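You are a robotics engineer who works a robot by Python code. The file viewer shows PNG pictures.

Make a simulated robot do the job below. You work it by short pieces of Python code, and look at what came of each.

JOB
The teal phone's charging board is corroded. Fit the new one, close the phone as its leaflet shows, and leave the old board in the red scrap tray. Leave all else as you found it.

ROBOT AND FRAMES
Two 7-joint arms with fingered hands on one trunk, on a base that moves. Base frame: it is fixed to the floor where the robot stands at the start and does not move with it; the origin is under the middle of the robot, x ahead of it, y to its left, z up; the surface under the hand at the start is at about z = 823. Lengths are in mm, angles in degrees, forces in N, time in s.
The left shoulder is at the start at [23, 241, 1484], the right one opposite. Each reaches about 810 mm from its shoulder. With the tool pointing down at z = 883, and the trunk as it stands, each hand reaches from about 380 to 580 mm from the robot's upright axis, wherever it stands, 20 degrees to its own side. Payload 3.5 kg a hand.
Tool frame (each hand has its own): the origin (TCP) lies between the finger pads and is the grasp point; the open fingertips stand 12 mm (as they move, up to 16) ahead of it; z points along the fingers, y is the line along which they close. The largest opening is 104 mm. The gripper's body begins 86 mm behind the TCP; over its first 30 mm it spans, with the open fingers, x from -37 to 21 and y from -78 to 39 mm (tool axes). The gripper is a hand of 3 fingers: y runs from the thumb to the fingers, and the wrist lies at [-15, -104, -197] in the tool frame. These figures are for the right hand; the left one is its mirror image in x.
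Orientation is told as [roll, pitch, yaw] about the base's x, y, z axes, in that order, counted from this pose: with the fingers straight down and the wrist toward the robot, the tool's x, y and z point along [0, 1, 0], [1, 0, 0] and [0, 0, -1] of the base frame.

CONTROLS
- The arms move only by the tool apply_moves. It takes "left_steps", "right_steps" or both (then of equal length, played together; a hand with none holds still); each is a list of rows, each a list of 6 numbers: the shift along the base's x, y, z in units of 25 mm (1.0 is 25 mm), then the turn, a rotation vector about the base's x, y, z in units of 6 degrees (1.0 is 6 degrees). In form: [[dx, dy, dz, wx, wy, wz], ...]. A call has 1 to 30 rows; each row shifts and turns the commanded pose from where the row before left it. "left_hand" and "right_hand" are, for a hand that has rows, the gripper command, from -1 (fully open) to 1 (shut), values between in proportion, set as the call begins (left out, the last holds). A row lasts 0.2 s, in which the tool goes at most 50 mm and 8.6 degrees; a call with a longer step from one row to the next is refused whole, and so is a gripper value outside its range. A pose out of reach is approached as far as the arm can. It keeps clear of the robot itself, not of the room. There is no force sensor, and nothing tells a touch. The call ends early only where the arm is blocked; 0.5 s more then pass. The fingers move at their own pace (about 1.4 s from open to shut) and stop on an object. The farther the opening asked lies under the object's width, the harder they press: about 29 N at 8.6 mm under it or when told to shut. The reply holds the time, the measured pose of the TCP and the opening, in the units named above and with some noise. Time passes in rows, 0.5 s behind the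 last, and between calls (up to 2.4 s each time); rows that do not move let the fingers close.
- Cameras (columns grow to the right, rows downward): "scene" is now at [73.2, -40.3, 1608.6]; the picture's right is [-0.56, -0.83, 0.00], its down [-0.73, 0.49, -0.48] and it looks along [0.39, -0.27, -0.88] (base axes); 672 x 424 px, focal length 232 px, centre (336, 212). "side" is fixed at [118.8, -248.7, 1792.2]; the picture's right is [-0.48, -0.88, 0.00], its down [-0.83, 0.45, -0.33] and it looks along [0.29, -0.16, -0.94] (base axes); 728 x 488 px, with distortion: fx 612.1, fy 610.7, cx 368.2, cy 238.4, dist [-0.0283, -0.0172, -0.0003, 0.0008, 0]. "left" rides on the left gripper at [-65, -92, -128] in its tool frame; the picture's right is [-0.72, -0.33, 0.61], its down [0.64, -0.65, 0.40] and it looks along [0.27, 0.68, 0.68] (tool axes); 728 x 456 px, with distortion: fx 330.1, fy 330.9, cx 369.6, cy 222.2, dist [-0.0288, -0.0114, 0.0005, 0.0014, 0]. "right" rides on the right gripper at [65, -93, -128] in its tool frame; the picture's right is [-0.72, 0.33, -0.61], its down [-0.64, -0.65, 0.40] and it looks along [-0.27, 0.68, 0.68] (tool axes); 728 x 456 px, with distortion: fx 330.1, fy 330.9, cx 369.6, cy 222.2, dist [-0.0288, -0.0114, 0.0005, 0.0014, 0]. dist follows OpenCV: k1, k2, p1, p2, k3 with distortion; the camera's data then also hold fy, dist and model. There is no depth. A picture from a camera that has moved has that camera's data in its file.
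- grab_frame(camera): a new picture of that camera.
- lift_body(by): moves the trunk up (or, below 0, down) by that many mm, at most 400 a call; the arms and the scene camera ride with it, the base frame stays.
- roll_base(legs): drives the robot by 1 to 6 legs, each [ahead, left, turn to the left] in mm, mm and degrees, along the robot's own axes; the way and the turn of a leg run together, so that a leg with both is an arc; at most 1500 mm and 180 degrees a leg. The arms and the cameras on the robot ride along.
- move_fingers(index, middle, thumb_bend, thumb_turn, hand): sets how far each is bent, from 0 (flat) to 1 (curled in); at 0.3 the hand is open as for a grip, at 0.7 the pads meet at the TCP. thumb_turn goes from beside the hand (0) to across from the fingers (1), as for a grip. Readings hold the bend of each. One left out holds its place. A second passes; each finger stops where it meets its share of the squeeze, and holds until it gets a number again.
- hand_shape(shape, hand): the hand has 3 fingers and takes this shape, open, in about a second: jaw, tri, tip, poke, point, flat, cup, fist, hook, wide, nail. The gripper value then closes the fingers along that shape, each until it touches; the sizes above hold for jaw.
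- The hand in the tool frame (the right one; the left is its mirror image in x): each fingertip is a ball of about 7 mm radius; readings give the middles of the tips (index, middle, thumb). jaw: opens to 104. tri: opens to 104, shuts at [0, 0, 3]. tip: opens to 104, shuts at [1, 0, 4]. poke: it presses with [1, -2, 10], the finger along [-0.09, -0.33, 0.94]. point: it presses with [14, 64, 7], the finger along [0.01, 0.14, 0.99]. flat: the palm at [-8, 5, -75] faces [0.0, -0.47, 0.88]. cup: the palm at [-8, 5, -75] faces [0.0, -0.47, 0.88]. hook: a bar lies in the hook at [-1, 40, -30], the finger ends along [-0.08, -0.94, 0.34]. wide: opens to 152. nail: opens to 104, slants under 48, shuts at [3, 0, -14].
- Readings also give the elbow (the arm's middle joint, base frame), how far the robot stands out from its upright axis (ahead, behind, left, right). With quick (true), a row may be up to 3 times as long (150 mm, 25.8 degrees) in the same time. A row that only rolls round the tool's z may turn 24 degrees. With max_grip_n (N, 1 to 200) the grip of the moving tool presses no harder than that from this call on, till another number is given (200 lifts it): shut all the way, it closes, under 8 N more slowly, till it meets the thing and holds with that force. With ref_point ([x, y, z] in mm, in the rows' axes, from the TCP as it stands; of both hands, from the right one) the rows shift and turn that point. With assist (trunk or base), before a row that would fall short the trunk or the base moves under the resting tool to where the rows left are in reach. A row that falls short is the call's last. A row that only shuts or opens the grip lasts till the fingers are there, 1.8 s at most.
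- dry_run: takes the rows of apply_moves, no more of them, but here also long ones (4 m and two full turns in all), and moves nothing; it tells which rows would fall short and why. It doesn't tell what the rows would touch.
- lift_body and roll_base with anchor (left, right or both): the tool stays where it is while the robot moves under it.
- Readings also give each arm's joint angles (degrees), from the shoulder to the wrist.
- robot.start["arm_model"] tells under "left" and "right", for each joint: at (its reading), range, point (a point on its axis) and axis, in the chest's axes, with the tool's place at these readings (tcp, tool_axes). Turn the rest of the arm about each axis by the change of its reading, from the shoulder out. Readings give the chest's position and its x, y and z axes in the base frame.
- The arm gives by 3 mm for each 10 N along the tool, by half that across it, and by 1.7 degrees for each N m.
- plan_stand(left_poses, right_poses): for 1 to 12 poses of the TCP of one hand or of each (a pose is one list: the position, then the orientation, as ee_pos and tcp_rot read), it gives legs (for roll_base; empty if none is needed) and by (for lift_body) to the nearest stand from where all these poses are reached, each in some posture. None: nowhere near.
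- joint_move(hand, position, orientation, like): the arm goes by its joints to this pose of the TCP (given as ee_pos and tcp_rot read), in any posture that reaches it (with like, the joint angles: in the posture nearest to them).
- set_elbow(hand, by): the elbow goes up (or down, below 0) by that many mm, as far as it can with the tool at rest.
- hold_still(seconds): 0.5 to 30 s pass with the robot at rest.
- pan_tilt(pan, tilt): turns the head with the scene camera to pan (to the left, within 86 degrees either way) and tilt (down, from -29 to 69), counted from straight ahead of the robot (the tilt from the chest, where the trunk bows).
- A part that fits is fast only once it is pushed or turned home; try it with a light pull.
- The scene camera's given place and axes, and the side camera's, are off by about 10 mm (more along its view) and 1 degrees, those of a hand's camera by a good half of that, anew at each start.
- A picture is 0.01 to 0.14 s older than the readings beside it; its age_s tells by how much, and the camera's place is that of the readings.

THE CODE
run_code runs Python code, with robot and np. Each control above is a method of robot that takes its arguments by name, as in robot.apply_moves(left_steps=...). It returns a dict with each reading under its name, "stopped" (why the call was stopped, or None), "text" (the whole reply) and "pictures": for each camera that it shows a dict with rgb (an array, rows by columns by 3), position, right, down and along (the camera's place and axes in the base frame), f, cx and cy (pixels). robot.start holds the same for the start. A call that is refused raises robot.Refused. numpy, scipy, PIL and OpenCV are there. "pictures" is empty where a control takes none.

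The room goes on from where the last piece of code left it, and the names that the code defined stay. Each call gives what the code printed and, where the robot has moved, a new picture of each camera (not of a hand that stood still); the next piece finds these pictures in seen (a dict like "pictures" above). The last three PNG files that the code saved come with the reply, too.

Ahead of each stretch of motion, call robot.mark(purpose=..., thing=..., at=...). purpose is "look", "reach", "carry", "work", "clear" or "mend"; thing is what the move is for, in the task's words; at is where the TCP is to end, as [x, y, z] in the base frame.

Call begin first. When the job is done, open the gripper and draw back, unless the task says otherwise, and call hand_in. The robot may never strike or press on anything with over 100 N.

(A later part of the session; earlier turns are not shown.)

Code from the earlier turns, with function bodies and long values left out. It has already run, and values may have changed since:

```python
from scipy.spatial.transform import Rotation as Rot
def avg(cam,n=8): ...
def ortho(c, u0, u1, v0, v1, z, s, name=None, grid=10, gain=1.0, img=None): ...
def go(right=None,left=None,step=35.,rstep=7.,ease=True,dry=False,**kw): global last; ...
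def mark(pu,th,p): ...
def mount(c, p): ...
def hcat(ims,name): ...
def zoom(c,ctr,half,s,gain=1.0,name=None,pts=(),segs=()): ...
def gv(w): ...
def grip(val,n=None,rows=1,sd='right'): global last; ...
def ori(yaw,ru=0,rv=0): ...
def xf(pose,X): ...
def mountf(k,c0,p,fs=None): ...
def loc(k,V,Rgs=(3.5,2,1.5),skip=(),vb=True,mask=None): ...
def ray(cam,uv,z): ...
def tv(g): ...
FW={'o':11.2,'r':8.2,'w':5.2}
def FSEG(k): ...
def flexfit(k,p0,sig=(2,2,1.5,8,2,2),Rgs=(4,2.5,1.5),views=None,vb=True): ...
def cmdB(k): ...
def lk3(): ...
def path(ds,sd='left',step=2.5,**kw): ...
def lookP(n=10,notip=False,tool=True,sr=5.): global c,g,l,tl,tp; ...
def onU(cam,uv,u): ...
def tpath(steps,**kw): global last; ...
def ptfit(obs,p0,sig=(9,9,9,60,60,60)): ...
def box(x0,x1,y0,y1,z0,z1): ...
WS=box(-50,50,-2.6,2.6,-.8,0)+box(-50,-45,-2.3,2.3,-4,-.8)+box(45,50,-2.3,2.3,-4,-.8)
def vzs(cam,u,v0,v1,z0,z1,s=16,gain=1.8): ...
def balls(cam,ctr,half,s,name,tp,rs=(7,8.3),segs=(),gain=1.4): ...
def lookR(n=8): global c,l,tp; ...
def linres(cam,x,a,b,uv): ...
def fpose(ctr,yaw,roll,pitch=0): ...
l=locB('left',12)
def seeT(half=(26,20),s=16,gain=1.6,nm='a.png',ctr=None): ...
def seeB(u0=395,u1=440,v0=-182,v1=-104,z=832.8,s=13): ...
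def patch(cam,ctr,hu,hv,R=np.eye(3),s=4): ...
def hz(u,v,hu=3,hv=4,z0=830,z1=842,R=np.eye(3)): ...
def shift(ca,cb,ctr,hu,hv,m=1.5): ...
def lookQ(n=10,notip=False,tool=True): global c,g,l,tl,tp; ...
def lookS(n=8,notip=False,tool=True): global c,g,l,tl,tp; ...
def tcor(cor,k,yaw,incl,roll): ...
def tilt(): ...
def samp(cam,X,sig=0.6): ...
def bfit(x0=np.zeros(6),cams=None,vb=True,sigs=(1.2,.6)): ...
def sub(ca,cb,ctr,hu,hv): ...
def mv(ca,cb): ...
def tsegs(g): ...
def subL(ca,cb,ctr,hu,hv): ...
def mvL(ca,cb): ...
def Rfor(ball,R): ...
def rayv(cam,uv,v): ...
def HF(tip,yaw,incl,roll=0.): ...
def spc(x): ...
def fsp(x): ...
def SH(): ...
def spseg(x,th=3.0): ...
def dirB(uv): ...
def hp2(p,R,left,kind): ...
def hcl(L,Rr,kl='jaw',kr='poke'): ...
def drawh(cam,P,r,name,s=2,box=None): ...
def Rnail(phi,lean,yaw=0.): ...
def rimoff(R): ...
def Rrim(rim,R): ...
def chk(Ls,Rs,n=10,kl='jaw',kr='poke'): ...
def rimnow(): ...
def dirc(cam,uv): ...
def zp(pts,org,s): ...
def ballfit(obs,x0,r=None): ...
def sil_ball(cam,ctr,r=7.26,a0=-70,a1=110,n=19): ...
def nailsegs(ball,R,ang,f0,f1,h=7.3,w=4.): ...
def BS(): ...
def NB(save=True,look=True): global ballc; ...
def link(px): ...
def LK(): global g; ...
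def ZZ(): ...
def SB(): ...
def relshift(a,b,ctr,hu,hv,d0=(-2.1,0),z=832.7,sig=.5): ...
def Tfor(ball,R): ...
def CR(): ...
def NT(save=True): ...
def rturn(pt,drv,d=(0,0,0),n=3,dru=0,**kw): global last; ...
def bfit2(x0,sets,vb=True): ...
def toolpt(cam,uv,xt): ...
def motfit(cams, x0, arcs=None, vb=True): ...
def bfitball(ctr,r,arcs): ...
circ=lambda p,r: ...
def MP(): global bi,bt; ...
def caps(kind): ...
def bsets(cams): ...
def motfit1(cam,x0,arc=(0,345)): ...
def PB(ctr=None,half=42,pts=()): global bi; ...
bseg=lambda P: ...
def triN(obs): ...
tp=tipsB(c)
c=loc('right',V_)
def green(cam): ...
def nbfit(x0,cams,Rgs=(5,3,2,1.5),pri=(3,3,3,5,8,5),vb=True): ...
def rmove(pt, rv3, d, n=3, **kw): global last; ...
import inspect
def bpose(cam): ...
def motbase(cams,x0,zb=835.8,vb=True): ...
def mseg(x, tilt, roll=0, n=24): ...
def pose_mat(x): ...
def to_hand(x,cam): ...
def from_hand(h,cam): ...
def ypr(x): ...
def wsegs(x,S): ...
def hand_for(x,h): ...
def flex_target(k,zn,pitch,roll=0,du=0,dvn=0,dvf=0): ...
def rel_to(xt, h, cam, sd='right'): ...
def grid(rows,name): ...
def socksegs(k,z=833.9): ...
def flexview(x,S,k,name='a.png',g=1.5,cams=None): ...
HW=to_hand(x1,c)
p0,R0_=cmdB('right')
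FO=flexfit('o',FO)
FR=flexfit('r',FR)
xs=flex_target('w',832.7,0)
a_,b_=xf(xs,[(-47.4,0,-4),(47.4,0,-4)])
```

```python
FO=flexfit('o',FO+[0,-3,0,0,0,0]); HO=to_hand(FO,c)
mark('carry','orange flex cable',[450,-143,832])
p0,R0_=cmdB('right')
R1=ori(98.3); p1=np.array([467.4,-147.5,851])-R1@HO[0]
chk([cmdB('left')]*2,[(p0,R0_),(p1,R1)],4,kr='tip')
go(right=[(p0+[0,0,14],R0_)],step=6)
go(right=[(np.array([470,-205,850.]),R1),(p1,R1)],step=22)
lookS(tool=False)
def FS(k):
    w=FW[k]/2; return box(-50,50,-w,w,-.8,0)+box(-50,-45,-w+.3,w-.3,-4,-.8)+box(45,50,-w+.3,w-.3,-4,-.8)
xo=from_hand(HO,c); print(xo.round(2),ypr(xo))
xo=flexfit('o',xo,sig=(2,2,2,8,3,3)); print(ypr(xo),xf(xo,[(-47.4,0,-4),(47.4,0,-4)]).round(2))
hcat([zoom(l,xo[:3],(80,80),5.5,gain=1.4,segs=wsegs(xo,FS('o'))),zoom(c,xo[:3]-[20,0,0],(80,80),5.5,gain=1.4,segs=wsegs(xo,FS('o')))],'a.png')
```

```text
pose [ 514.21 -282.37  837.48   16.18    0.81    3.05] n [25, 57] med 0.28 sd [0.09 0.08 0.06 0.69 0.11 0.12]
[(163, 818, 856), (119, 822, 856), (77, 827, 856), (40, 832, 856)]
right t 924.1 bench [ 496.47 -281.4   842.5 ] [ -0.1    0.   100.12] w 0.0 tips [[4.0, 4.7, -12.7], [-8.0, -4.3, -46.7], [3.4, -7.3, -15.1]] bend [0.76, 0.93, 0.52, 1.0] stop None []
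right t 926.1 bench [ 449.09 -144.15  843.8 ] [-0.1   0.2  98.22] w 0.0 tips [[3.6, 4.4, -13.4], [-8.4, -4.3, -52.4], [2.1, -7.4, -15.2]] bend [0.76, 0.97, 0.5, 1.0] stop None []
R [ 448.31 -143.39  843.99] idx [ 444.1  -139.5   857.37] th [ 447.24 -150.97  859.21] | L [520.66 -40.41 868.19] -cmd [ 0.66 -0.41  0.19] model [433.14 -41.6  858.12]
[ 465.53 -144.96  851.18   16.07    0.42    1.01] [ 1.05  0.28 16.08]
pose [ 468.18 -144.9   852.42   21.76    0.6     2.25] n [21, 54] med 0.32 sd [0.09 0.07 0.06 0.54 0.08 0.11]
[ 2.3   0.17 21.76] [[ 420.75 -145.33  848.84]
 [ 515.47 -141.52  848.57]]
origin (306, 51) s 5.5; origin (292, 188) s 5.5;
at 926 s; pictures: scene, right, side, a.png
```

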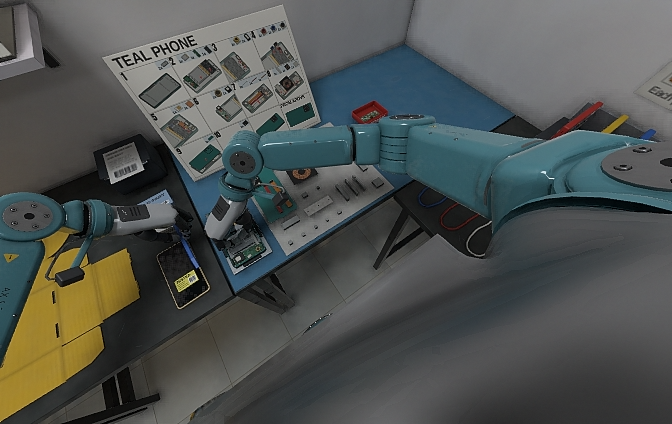

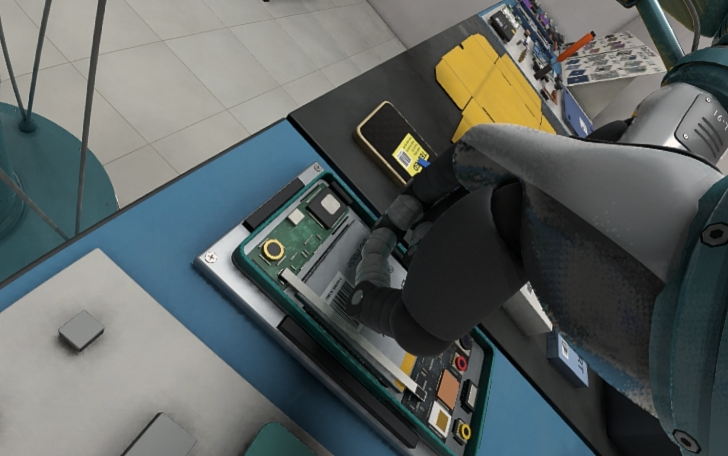

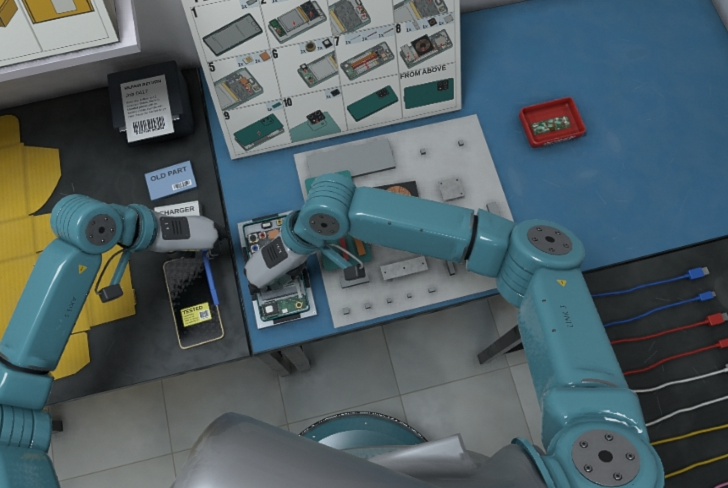

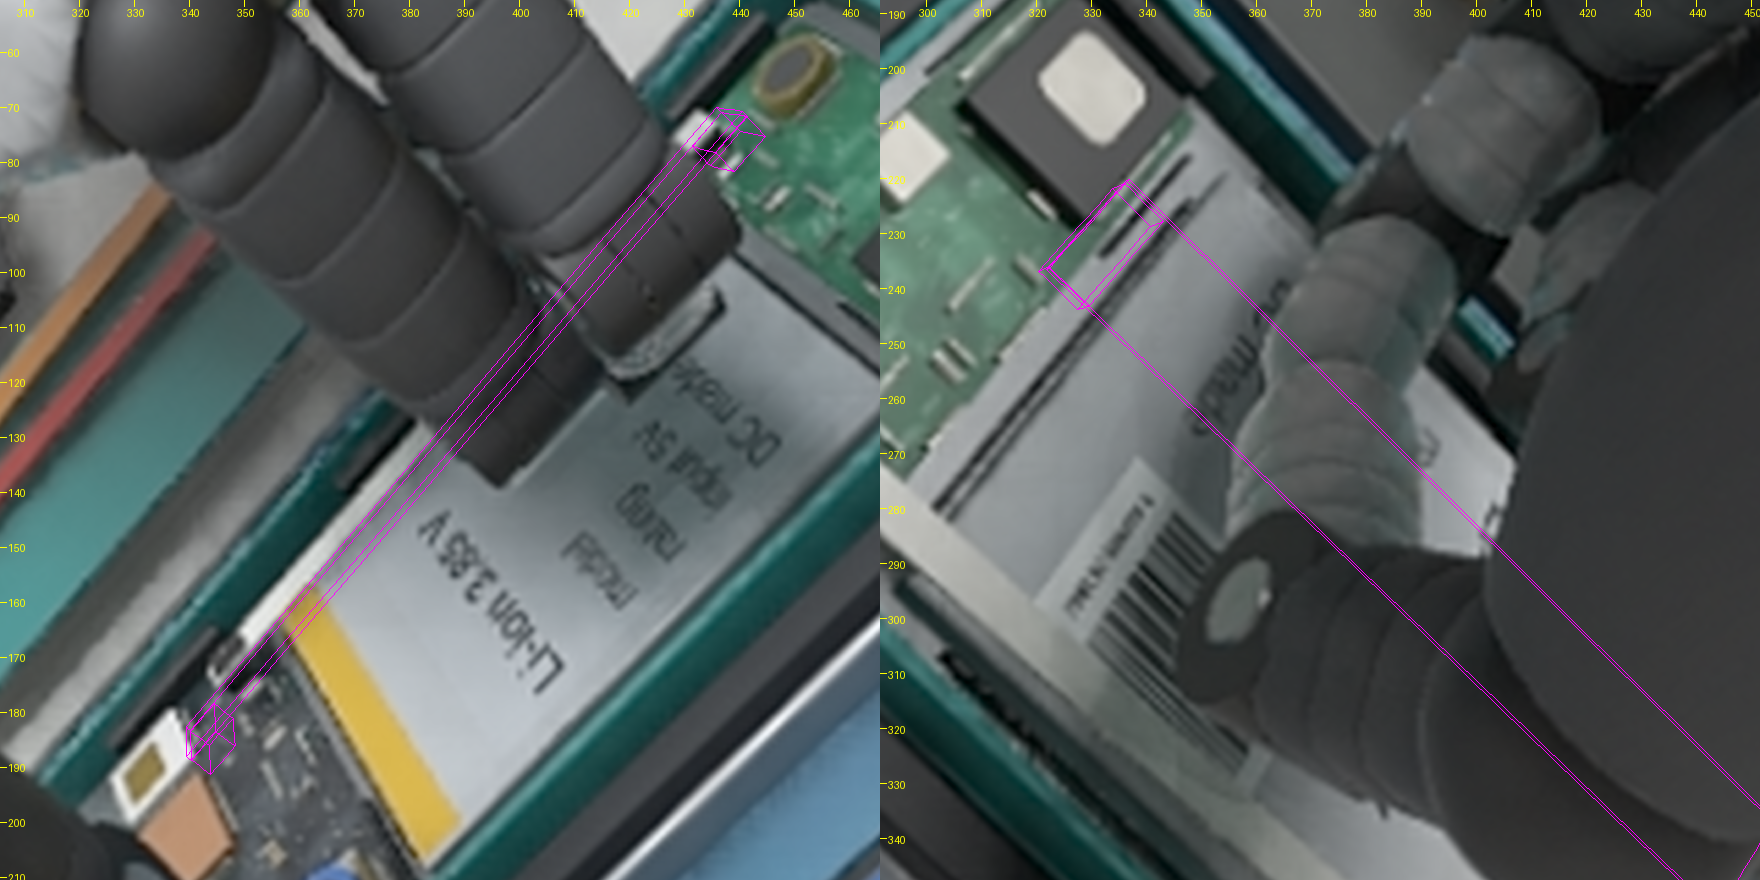

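```python
cW,lW=c,l
hcat([ortho(c,500,525,-182,-160,836.7,24,gain=1.8,grid=5),ortho(c,408,433,-182,-160,836.7,24,gain=1.8,grid=5)],'b.png')
mark('mend','orange flex cable',[514,-283,831])
go(right=[([480,-220,850],ori(100)),([514,-283.5,842],ori(101))],step=22,right_hand=gv(13),max_grip_n=20)
lookS(tool=False)
FO=flexfit('o',np.r_[514,-282.5,838.6,0,-.4,2.8],sig=(2,2,1,3,1,2)); FR=flexfit('r',FR); print(ypr(FO),ypr(FR))
hcat([zoom(c,[500,-272,838],(90,90),5,gain=1.3,pts=[tp[0],tp[2]],segs=wsegs(FO,FSEG('o'))+wsegs(FR,FSEG('r'))),zoom(l,[510,-272,838],(60,60),7.5,gain=1.3,pts=[tp[0],tp[2]],segs=wsegs(FO,FSEG('o'))+wsegs(FR,FSEG('r')))],'a.png')
```

```text
right t 928.4 bench [ 514.14 -284.48  841.  ] [ -0.2   -0.3  100.72] w 12.9 tips [[3.4, 13.9, -13.6], [-9.1, -4.1, -47.3], [2.5, -14.8, -14.8]] bend [0.73, 0.93, 0.5, 1.0] stop None []
Traceback (most recent call last):
  File "code374", line 4, in lookS
    c=loc('right',V,vb=False); l=loc('left',V,vb=False,mask=MASK['left']); tp=tipsB(c); tl=tipsL(l)
  File "code58", line 9, in loc
    c0=V[k]; m=handmask(k,V) if mask is None else mask; x=np.zeros(6)
               ~~~~~~~~^^^^^
  File "code40", line 6, in handmask
    r=r or last; c=cal(k,V[k]); H,Wd=c['rgb'].shape[:2]; m=np.zeros((H,Wd),np.uint8)
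                   ~~~^^^^^^^^
  File "code58", line 7, in cal
    def cal(k,c): return mountf(k,c,MT[k]) if k in FS else mount(c,MT[k])
                                              ^^^^^^^
TypeError: argument of type 'function' is not iterable
at 928 s; pictures: scene, right, side, b.png
```

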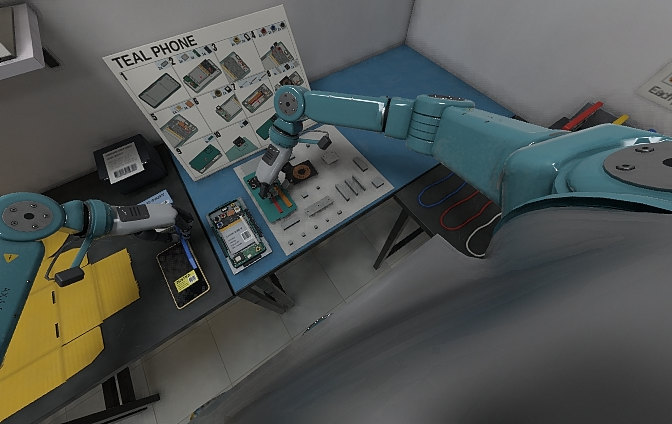

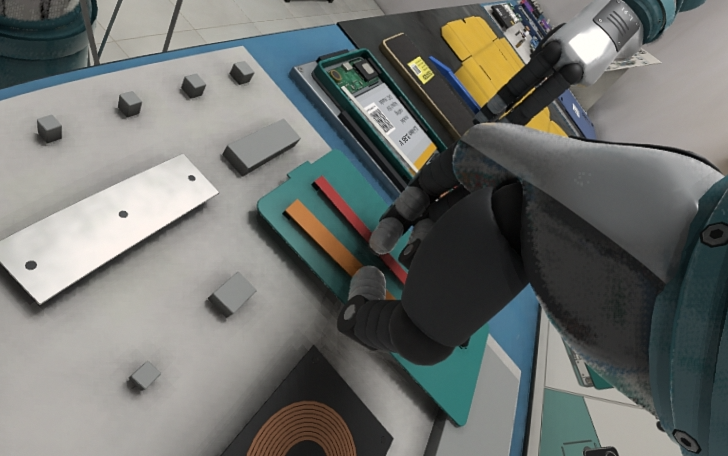

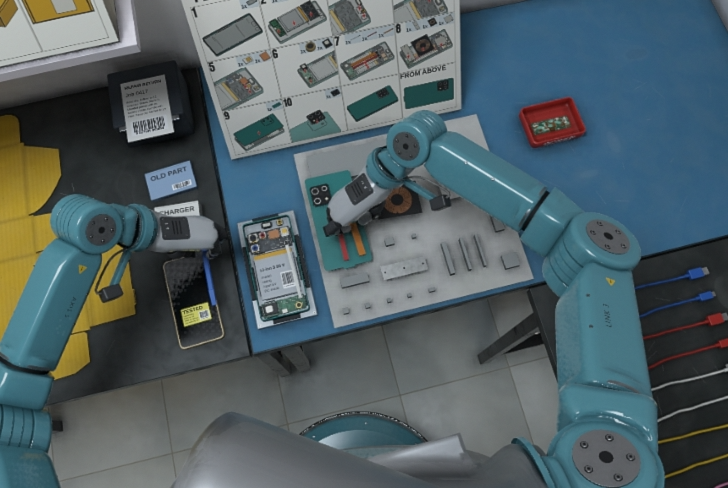

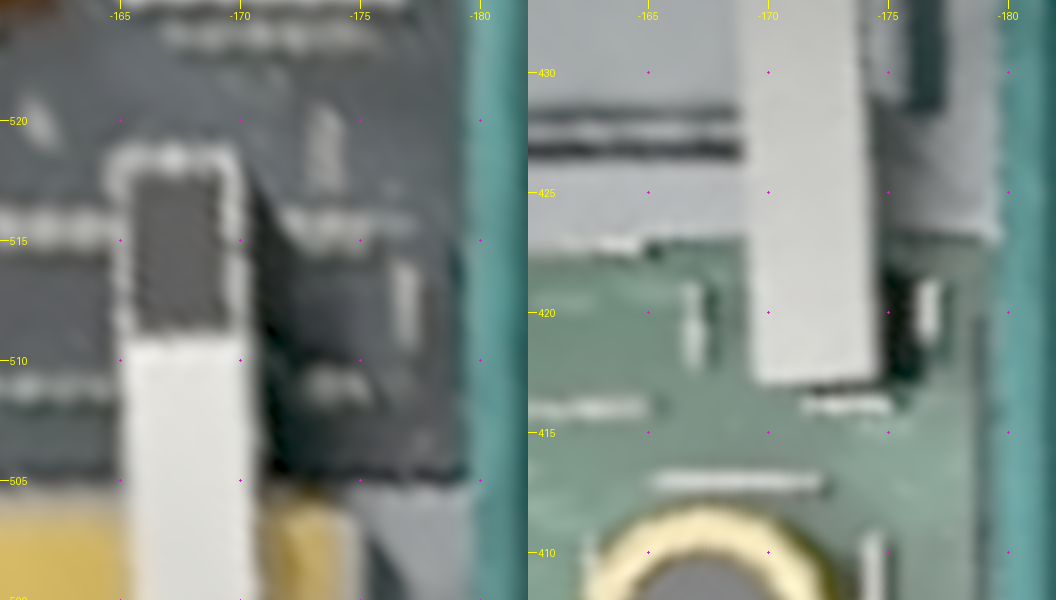

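```python
FLEXS=FS
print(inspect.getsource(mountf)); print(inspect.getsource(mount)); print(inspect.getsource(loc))
V0={k:avg(k,1) for k in('right','left')}
for k,cam in(('right',cW),('left',lW)): print(k,{q:(cam[q],V0[k].get(q)) for q in cam if q in('f','fy','cx','cy','dist')})
import linecache
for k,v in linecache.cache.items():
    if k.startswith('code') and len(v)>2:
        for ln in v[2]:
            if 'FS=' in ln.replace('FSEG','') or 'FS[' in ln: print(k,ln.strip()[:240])
```

```text
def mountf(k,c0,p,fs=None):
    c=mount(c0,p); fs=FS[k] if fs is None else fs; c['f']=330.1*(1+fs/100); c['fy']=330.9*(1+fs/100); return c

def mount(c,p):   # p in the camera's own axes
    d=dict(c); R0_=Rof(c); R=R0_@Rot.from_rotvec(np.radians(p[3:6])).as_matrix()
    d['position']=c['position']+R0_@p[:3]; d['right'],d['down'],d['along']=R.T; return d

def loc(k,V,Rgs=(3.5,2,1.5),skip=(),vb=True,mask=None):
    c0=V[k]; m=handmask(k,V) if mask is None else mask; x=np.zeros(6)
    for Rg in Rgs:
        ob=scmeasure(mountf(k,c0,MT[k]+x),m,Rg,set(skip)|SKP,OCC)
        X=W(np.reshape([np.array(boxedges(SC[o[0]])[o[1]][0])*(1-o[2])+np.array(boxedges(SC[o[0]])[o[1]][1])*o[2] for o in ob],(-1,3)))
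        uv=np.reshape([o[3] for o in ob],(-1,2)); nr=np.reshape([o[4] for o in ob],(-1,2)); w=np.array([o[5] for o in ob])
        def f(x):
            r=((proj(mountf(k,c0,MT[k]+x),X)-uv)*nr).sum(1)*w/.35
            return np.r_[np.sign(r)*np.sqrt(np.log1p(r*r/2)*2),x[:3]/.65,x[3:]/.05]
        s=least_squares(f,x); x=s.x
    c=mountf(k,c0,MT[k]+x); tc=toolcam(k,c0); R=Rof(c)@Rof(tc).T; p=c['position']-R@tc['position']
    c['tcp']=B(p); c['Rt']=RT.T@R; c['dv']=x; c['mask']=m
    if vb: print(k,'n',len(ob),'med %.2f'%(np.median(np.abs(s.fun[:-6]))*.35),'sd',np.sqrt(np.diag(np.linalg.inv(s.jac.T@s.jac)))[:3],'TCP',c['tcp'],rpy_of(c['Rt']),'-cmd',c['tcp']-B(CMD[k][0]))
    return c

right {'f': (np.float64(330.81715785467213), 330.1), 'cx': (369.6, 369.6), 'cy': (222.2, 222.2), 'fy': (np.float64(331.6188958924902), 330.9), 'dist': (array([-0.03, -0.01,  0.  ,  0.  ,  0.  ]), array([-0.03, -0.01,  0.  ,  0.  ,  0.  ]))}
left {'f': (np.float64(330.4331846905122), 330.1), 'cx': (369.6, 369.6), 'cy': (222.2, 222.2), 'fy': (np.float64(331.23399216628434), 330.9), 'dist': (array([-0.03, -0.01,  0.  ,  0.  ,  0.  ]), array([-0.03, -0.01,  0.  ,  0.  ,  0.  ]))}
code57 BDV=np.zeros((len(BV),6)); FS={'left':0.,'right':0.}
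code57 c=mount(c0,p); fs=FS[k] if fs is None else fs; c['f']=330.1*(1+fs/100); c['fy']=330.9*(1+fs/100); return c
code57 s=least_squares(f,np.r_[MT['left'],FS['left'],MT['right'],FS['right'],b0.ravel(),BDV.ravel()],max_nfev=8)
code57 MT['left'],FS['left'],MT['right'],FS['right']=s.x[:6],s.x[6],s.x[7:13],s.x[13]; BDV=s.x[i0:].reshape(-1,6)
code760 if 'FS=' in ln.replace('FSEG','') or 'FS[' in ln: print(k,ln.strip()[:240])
at 928 s; pictures: none, as the robot has not moved
```

```python
FS={'left':(lW['f']/330.1-1)*100,'right':(cW['f']/330.1-1)*100}
lookS(tool=False)
FO=flexfit('o',np.r_[514,-282.5,838.6,0,-.4,2.8],sig=(2,2,1,3,1,2)); FR=flexfit('r',FR); print(ypr(FO),ypr(FR))
hcat([zoom(c,[500,-272,838],(90,90),5,gain=1.3,pts=[tp[0],tp[2]],segs=wsegs(FO,FSEG('o'))+wsegs(FR,FSEG('r'))),zoom(l,[510,-272,838],(60,60),7.5,gain=1.3,pts=[tp[0],tp[2]],segs=wsegs(FO,FSEG('o'))+wsegs(FR,FSEG('r')))],'a.png')
print(HW[0], np.degrees(Rot.from_matrix(HW[1]).as_rotvec()))
```

```text
R [ 514.7  -283.83  842.85] idx [ 508.73 -270.86  856.49] th [ 514.97 -298.89  857.59] | L [520.66 -40.42 868.18] -cmd [ 0.66 -0.42  0.18] model [433.14 -41.65 858.11]
pose [ 513.25 -283.3   838.91   -0.58   -0.66    3.01] n [40, 72] med 0.09 sd [0.08 0.07 0.05 0.37 0.09 0.13]
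pose [ 511.06 -259.4   838.89   -1.85   -0.68   -1.3 ] n [45, 72] med 0.09 sd [0.1  0.06 0.04 0.47 0.08 0.12]
[ 3.01 -0.65 -0.6 ] [-1.29 -0.7  -1.84]
origin (261, 152) s 5; origin (261, 52) s 7.5; [14.63 -3.73 -8.74] [  13.68 -178.15   -3.34]
at 928 s; pictures: a.png
```

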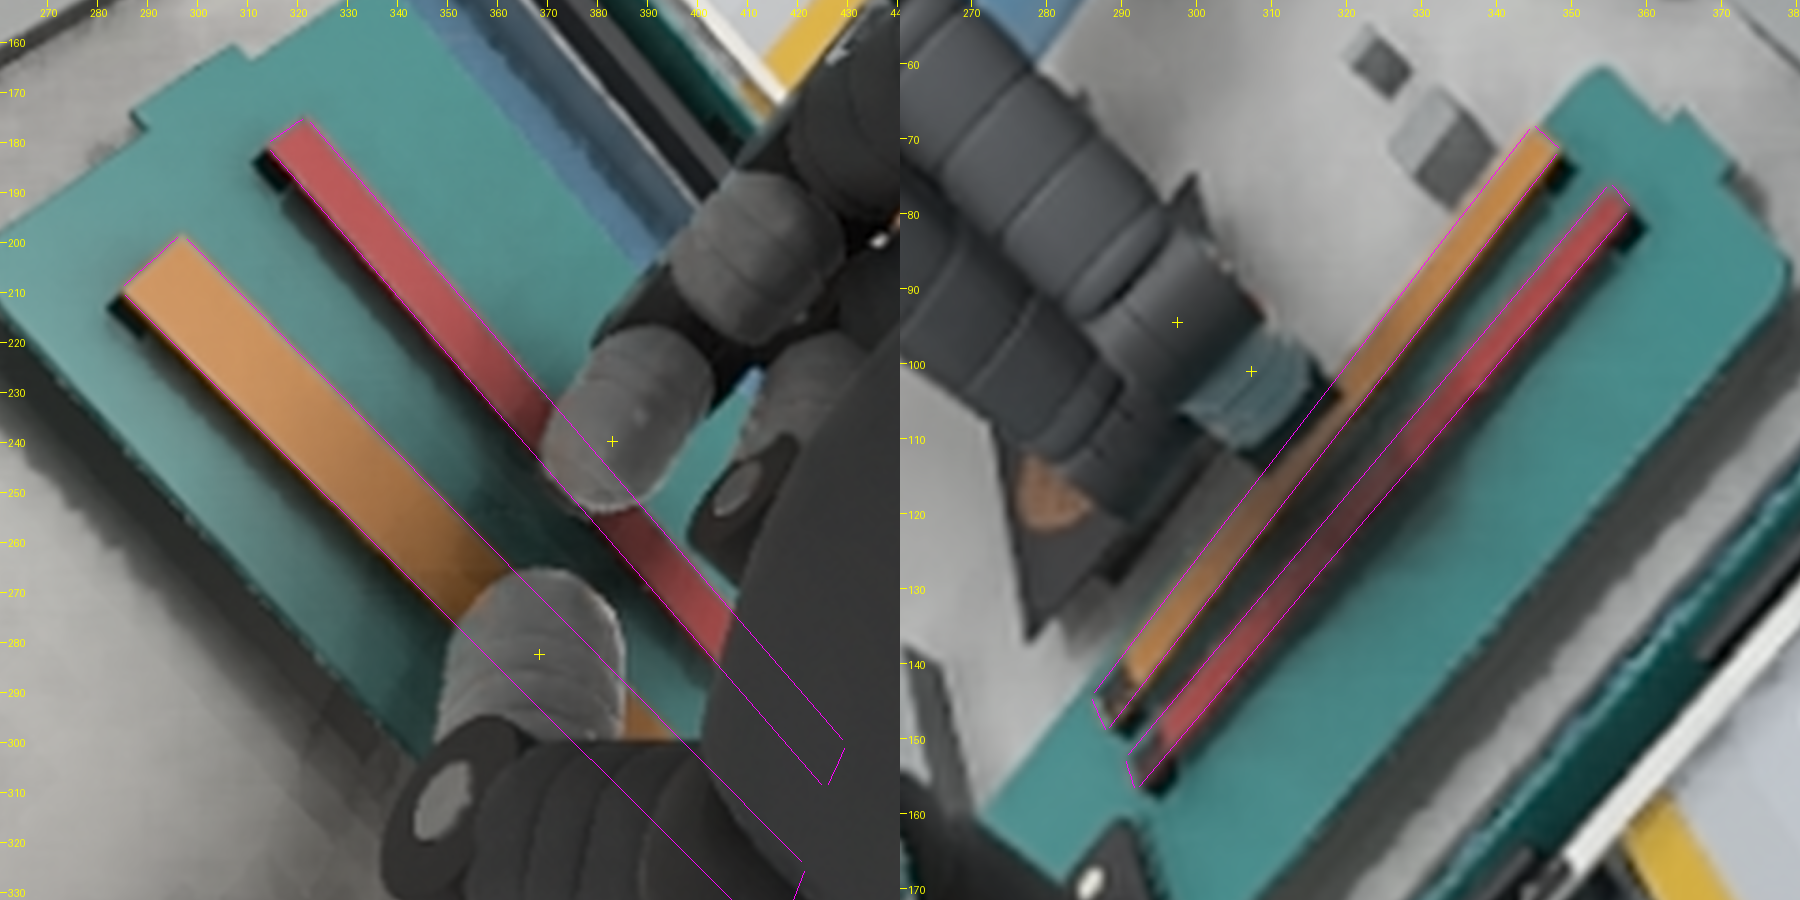

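```python
for uv in [(319,104.5),(309,115.2)]:
    print([ (c['Rt'].T@(ray(l,uv,z)-tp[0])).round(1).tolist() for z in (848,849,850,851,852,853)])
hcat([zoom(l,tp[0],(20,20),20,gain=1.8,pts=[tp[0]]),zoom(c,tp[0],(20,20),20,gain=1.8,pts=[tp[0]])],'a.png')
```

```text
[[4.1, 7.5, 8.5], [4.0, 9.8, 7.5], [4.0, 12.1, 6.5], [4.0, 14.4, 5.5], [4.0, 16.7, 4.5], [4.0, 19.0, 3.5]]
[[-10.1, 2.0, 8.5], [-10.0, 4.4, 7.5], [-9.9, 6.7, 6.5], [-9.8, 9.0, 5.5], [-9.7, 11.4, 4.6], [-9.6, 13.7, 3.6]]
origin (287, 81) s 20; origin (363, 220) s 20;
at 928 s; pictures: a.png
```

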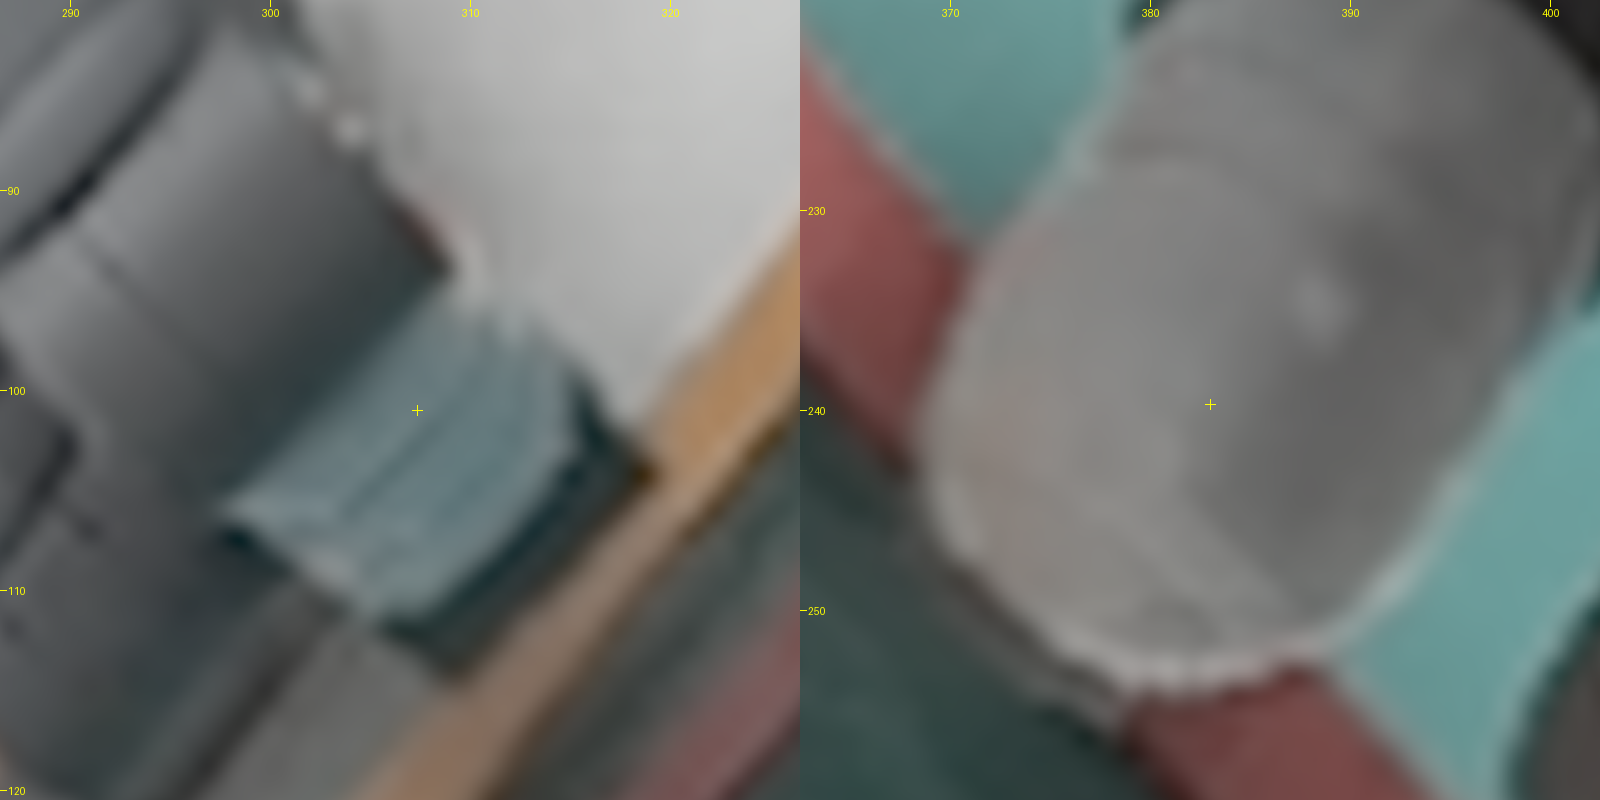

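```python
for uv in [(368,247.5),(378.5,255.5)]:
    print([ (c['Rt'].T@(ray(c,uv,z)-tp[0])).round(1).tolist() for z in (845,846,847,848,849,850,851)])
print(c['Rt'].T@(ray(c,(383,239.7),tp[0][2])-tp[0]))
```

```text
[[1.0, -0.7, 11.5], [1.4, -1.7, 10.5], [1.9, -2.6, 9.5], [2.3, -3.5, 8.5], [2.8, -4.4, 7.5], [3.2, -5.3, 6.5], [3.7, -6.2, 5.5]]
[[-6.9, -0.2, 11.5], [-6.4, -1.1, 10.5], [-5.9, -2.0, 9.5], [-5.4, -2.9, 8.5], [-4.9, -3.8, 7.5], [-4.3, -4.8, 6.5], [-3.8, -5.7, 5.5]]
[ 0.02  0.   -0.  ]
at 928 s; pictures: none, as the robot has not moved
```

```python
path([(0.6,0,-7),(0,0,-5.0)],sd='right',step=4)
grip(1,6,rows=8)
lookS(tool=False)
x_=flexfit('o',FO,sig=(2,3,1,6,1,3)); print(ypr(x_),to_hand(x_,c)[0])
hcat([zoom(c,[508,-280,838],(50,50),9,gain=1.5,pts=[tp[0],tp[2]]),zoom(l,[512,-280,838],(50,50),9,gain=1.6,pts=[tp[0],tp[2]],segs=wsegs(x_,FSEG('o')))],'a.png')
```

```text
right t 929.5 bench [ 514.77 -281.01  832.5 ] [ -0.2   -0.2  100.72] w 12.9 tips [[3.4, 13.9, -13.6], [-9.1, -4.1, -47.3], [2.5, -14.8, -14.8]] bend [0.73, 0.93, 0.5, 1.0] stop None []
right t 932.2 bench [ 514.8 -281.1  832.6] [ -0.3   -0.2  100.72] w 0.1 tips [[6.2, 3.0, -14.3], [-8.6, -3.1, -59.0], [3.0, -7.4, -15.0]] bend [0.77, 1.0, 0.5, 1.0] stop None []
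R [ 515.52 -282.12  832.32] idx [ 508.82 -280.38  846.6 ] th [ 513.91 -290.    847.29] | L [520.64 -40.46 868.14] -cmd [ 0.64 -0.46  0.14] model [433.12 -41.68 858.06]
pose [ 513.06 -282.49  839.42   23.67    0.85    3.33] n [10, 72] med 0.12 sd [0.17 0.09 0.05 0.47 0.16 0.66]
[ 3.41  0.15 23.68] [ 2.46  0.11 -7.11]
origin (313, 205) s 9; origin (268, 61) s 9;
at 932 s; pictures: scene, right, side, a.png
```

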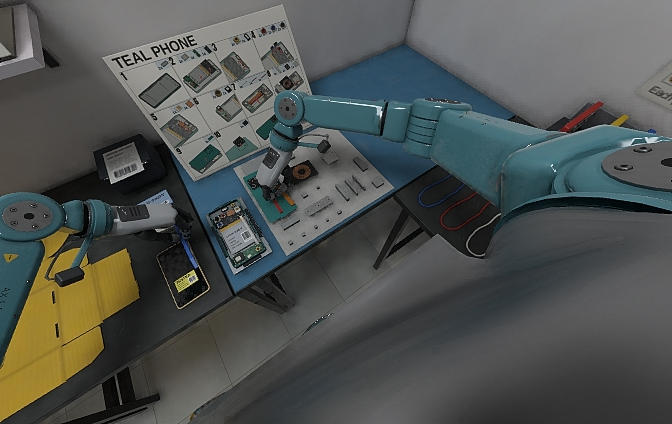

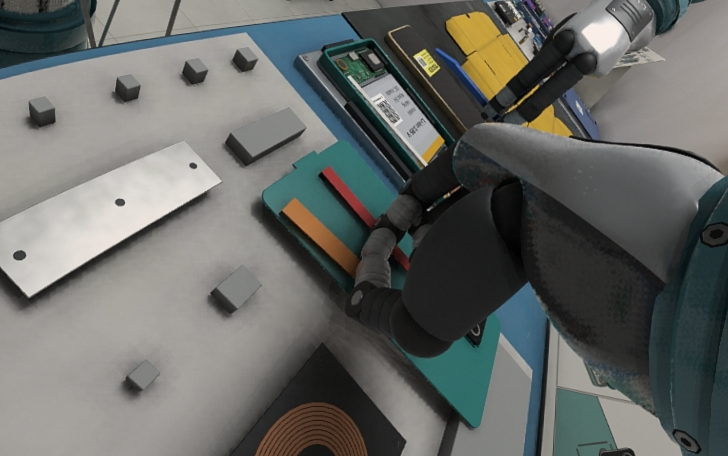

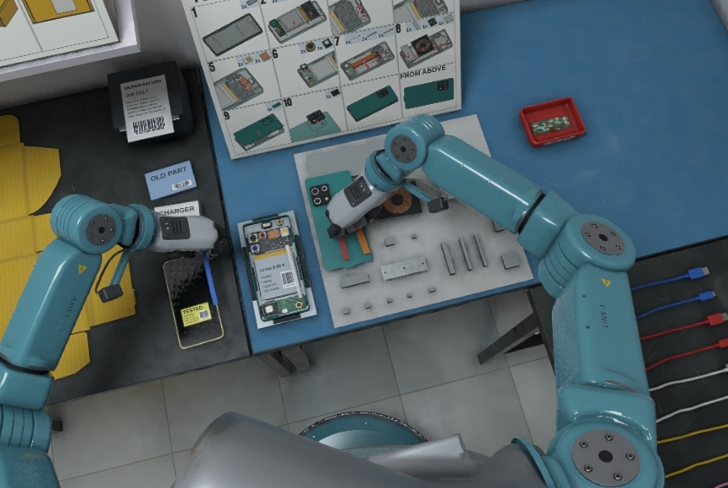

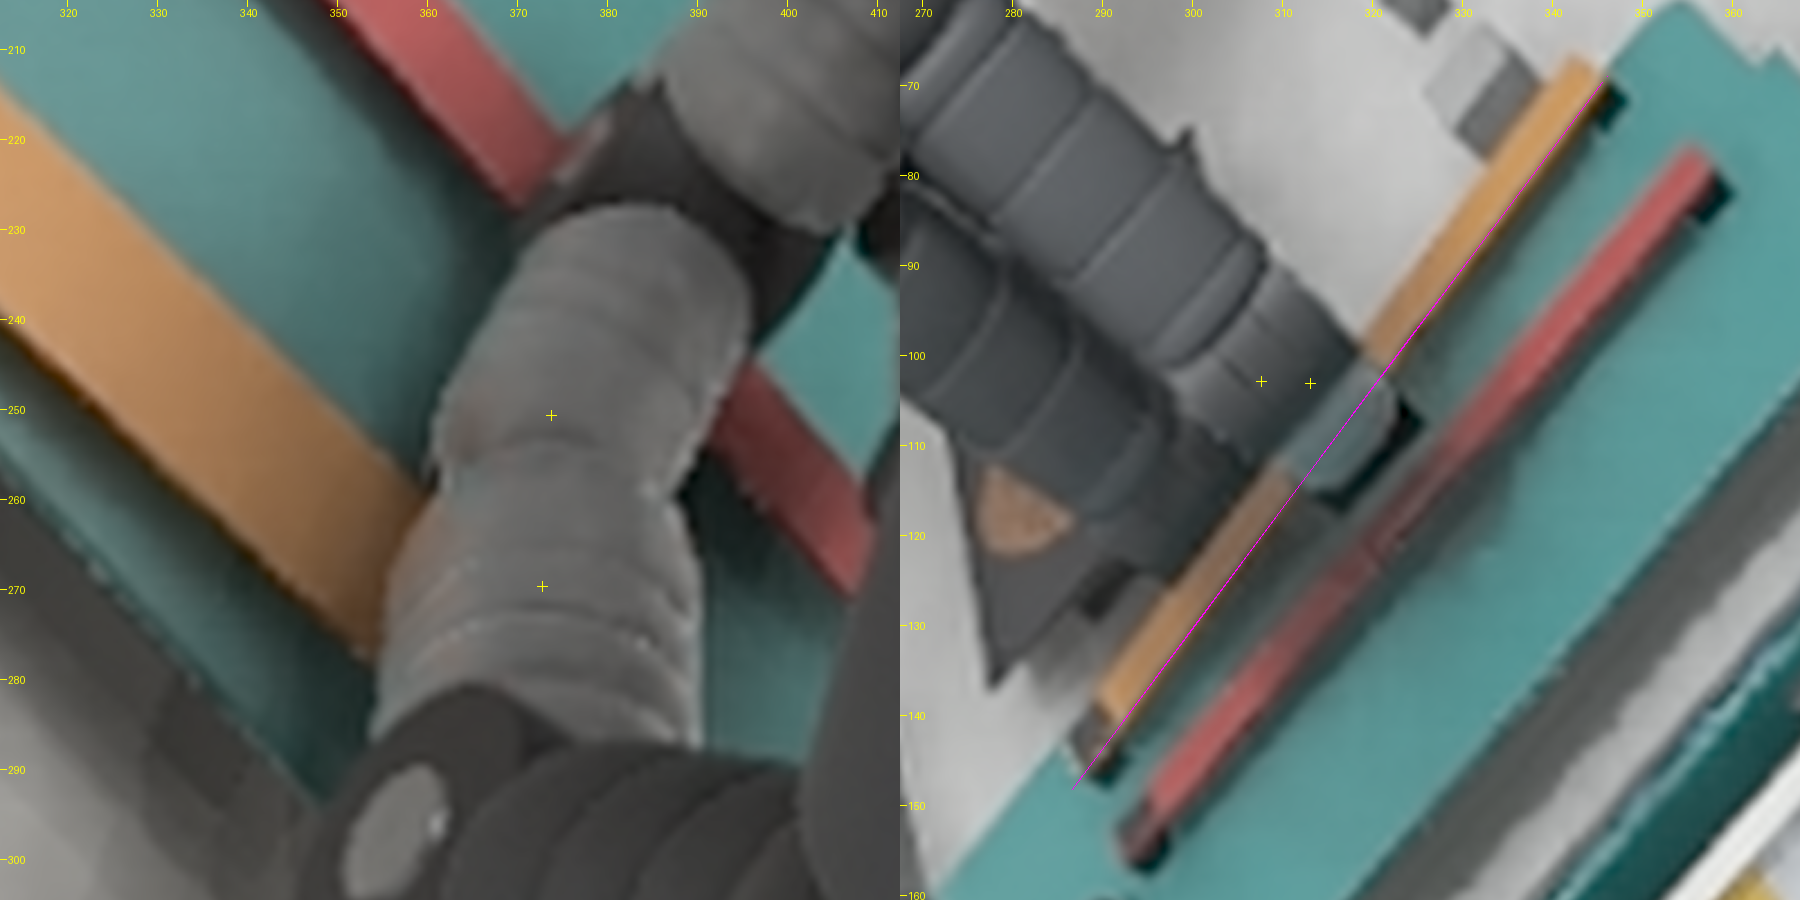

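```python
path([(0,0,4)],sd='right',step=2)
path([(0,-3,0.5)],sd='right',step=1,right_hand=gv(14),max_grip_n=20)
lookS(tool=False)
FO=flexfit('o',np.r_[513,-289,838.8,0,-.5,3.2],sig=(2,3,.7,2,1,2),Rgs=(5,3,2,1.5)); print(ypr(FO))
hcat([zoom(c,[500,-282,838],(90,90),5,gain=1.3,pts=[tp[0],tp[2]],segs=wsegs(FO,FSEG('o'))),zoom(l,[510,-282,838],(60,60),7.5,gain=1.3,pts=[tp[0],tp[2]],segs=wsegs(FO,FSEG('o')))],'a.png')
```

```text
right t 932.9 bench [ 515.29 -283.35  834.5 ] [ -0.3   -0.2  100.72] w 0.1 tips [[6.2, 3.0, -14.3], [-8.5, -1.7, -58.5], [3.0, -7.4, -15.0]] bend [0.77, 1.0, 0.5, 1.0] stop None []
right t 934.6 bench [ 514.74 -283.6   832.8 ] [ -0.2   -0.2  100.72] w 14.4 tips [[2.7, 15.2, -14.8], [-9.1, -4.3, -47.7], [1.9, -14.8, -14.4]] bend [0.73, 0.93, 0.5, 1.0] stop None []
R [ 514.39 -284.1   834.78] idx [ 508.87 -269.73  849.62] th [ 515.25 -299.05  849.12] | L [520.65 -40.46 868.15] -cmd [ 0.65 -0.46  0.15] model [433.13 -41.69 858.08]
pose [ 513.68 -289.32  838.79   -0.05   -0.59    5.33] n [37, 71] med 0.08 sd [0.08 0.07 0.05 0.37 0.09 0.13]
[ 5.33 -0.59 -0.08]
origin (261, 157) s 5; origin (259, 48) s 7.5;
at 935 s; pictures: scene, right, side, a.png
```

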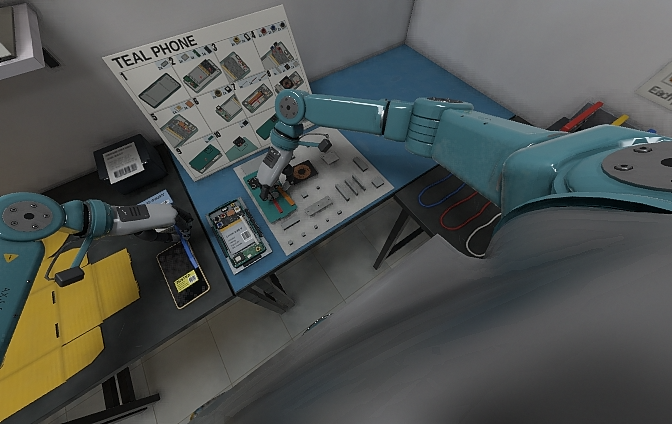

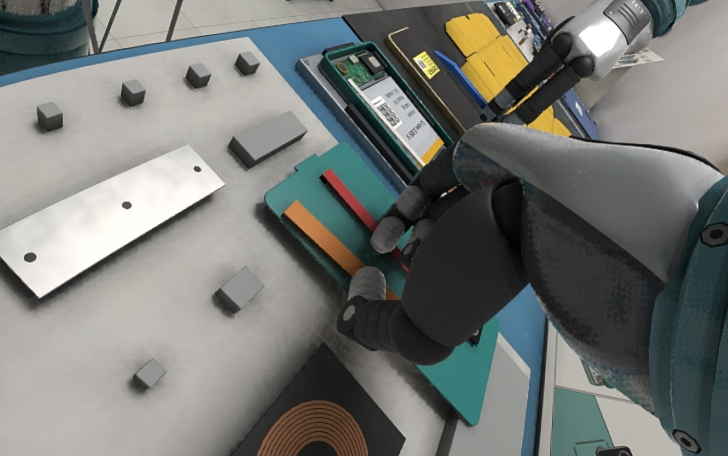

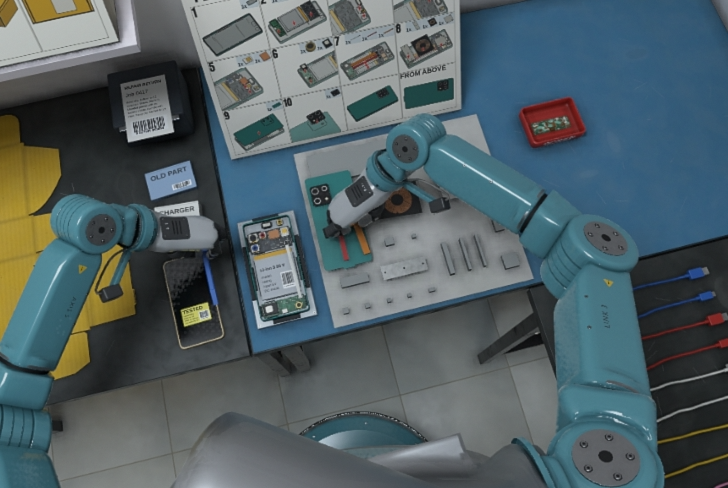

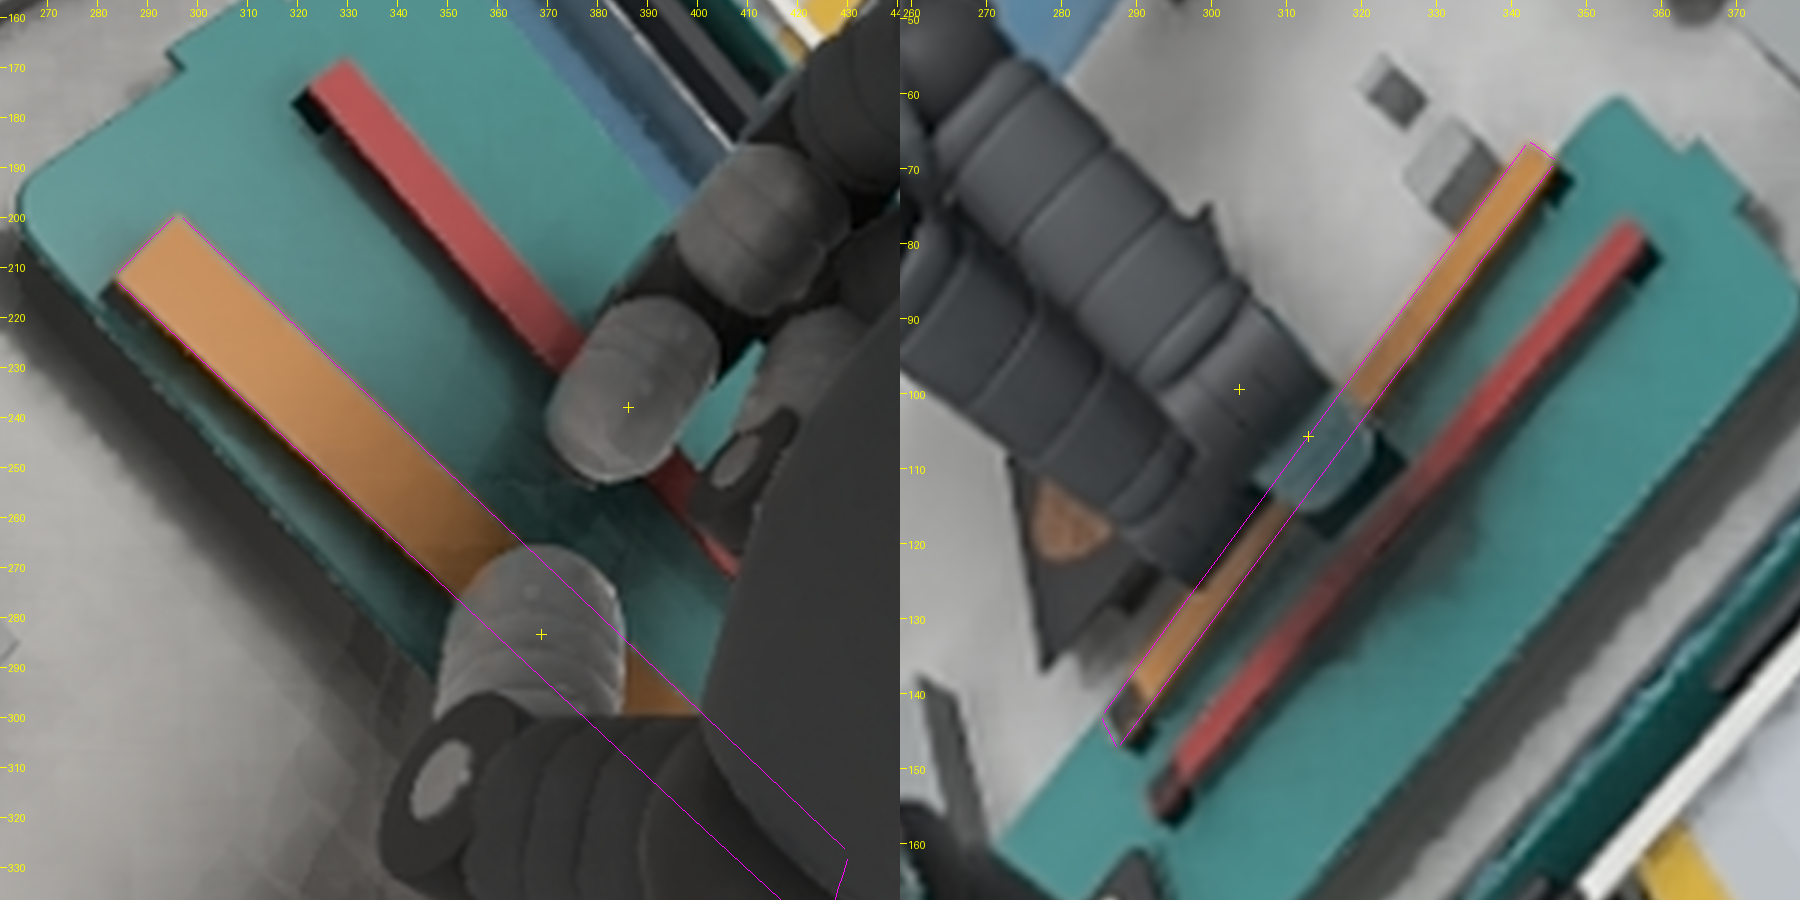

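```python
p0,_=cmdB('right'); R1=ori(103,2.5,0)
go(right=[(p0+[0,-2.7,-0.5],R1),(p0+[0,-2.7,-5.4],R1)],step=2.5,ease=False)
lookS(tool=False); print(to_hand(FO,c)[0])
hcat([zoom(c,[508,-286,838],(50,50),9,gain=1.5,pts=[tp[0],tp[2]],segs=wsegs(FO,FSEG('o'))),zoom(l,[512,-286,838],(50,50),9,gain=1.6,pts=[tp[0],tp[2]],segs=wsegs(FO,FSEG('o')))],'a.png')
```

```text
right t 935.8 bench [ 514.81 -285.44  827.8 ] [ -0.6   -2.4  102.52] w 14.4 tips [[2.7, 15.2, -14.8], [-9.1, -4.3, -47.7], [1.9, -14.8, -14.4]] bend [0.73, 0.93, 0.5, 1.0] stop None []
R [ 515.14 -286.88  829.46] idx [ 509.19 -273.27  844.84] th [ 516.47 -302.34  843.21] | L [520.68 -40.44 868.05] -cmd [ 0.68 -0.44  0.05] model [433.15 -41.66 858.  ]
[ 1.86 -1.67 -9.43]
origin (316, 204) s 9; origin (266, 58) s 9;
at 936 s; pictures: scene, right, side, a.png
```

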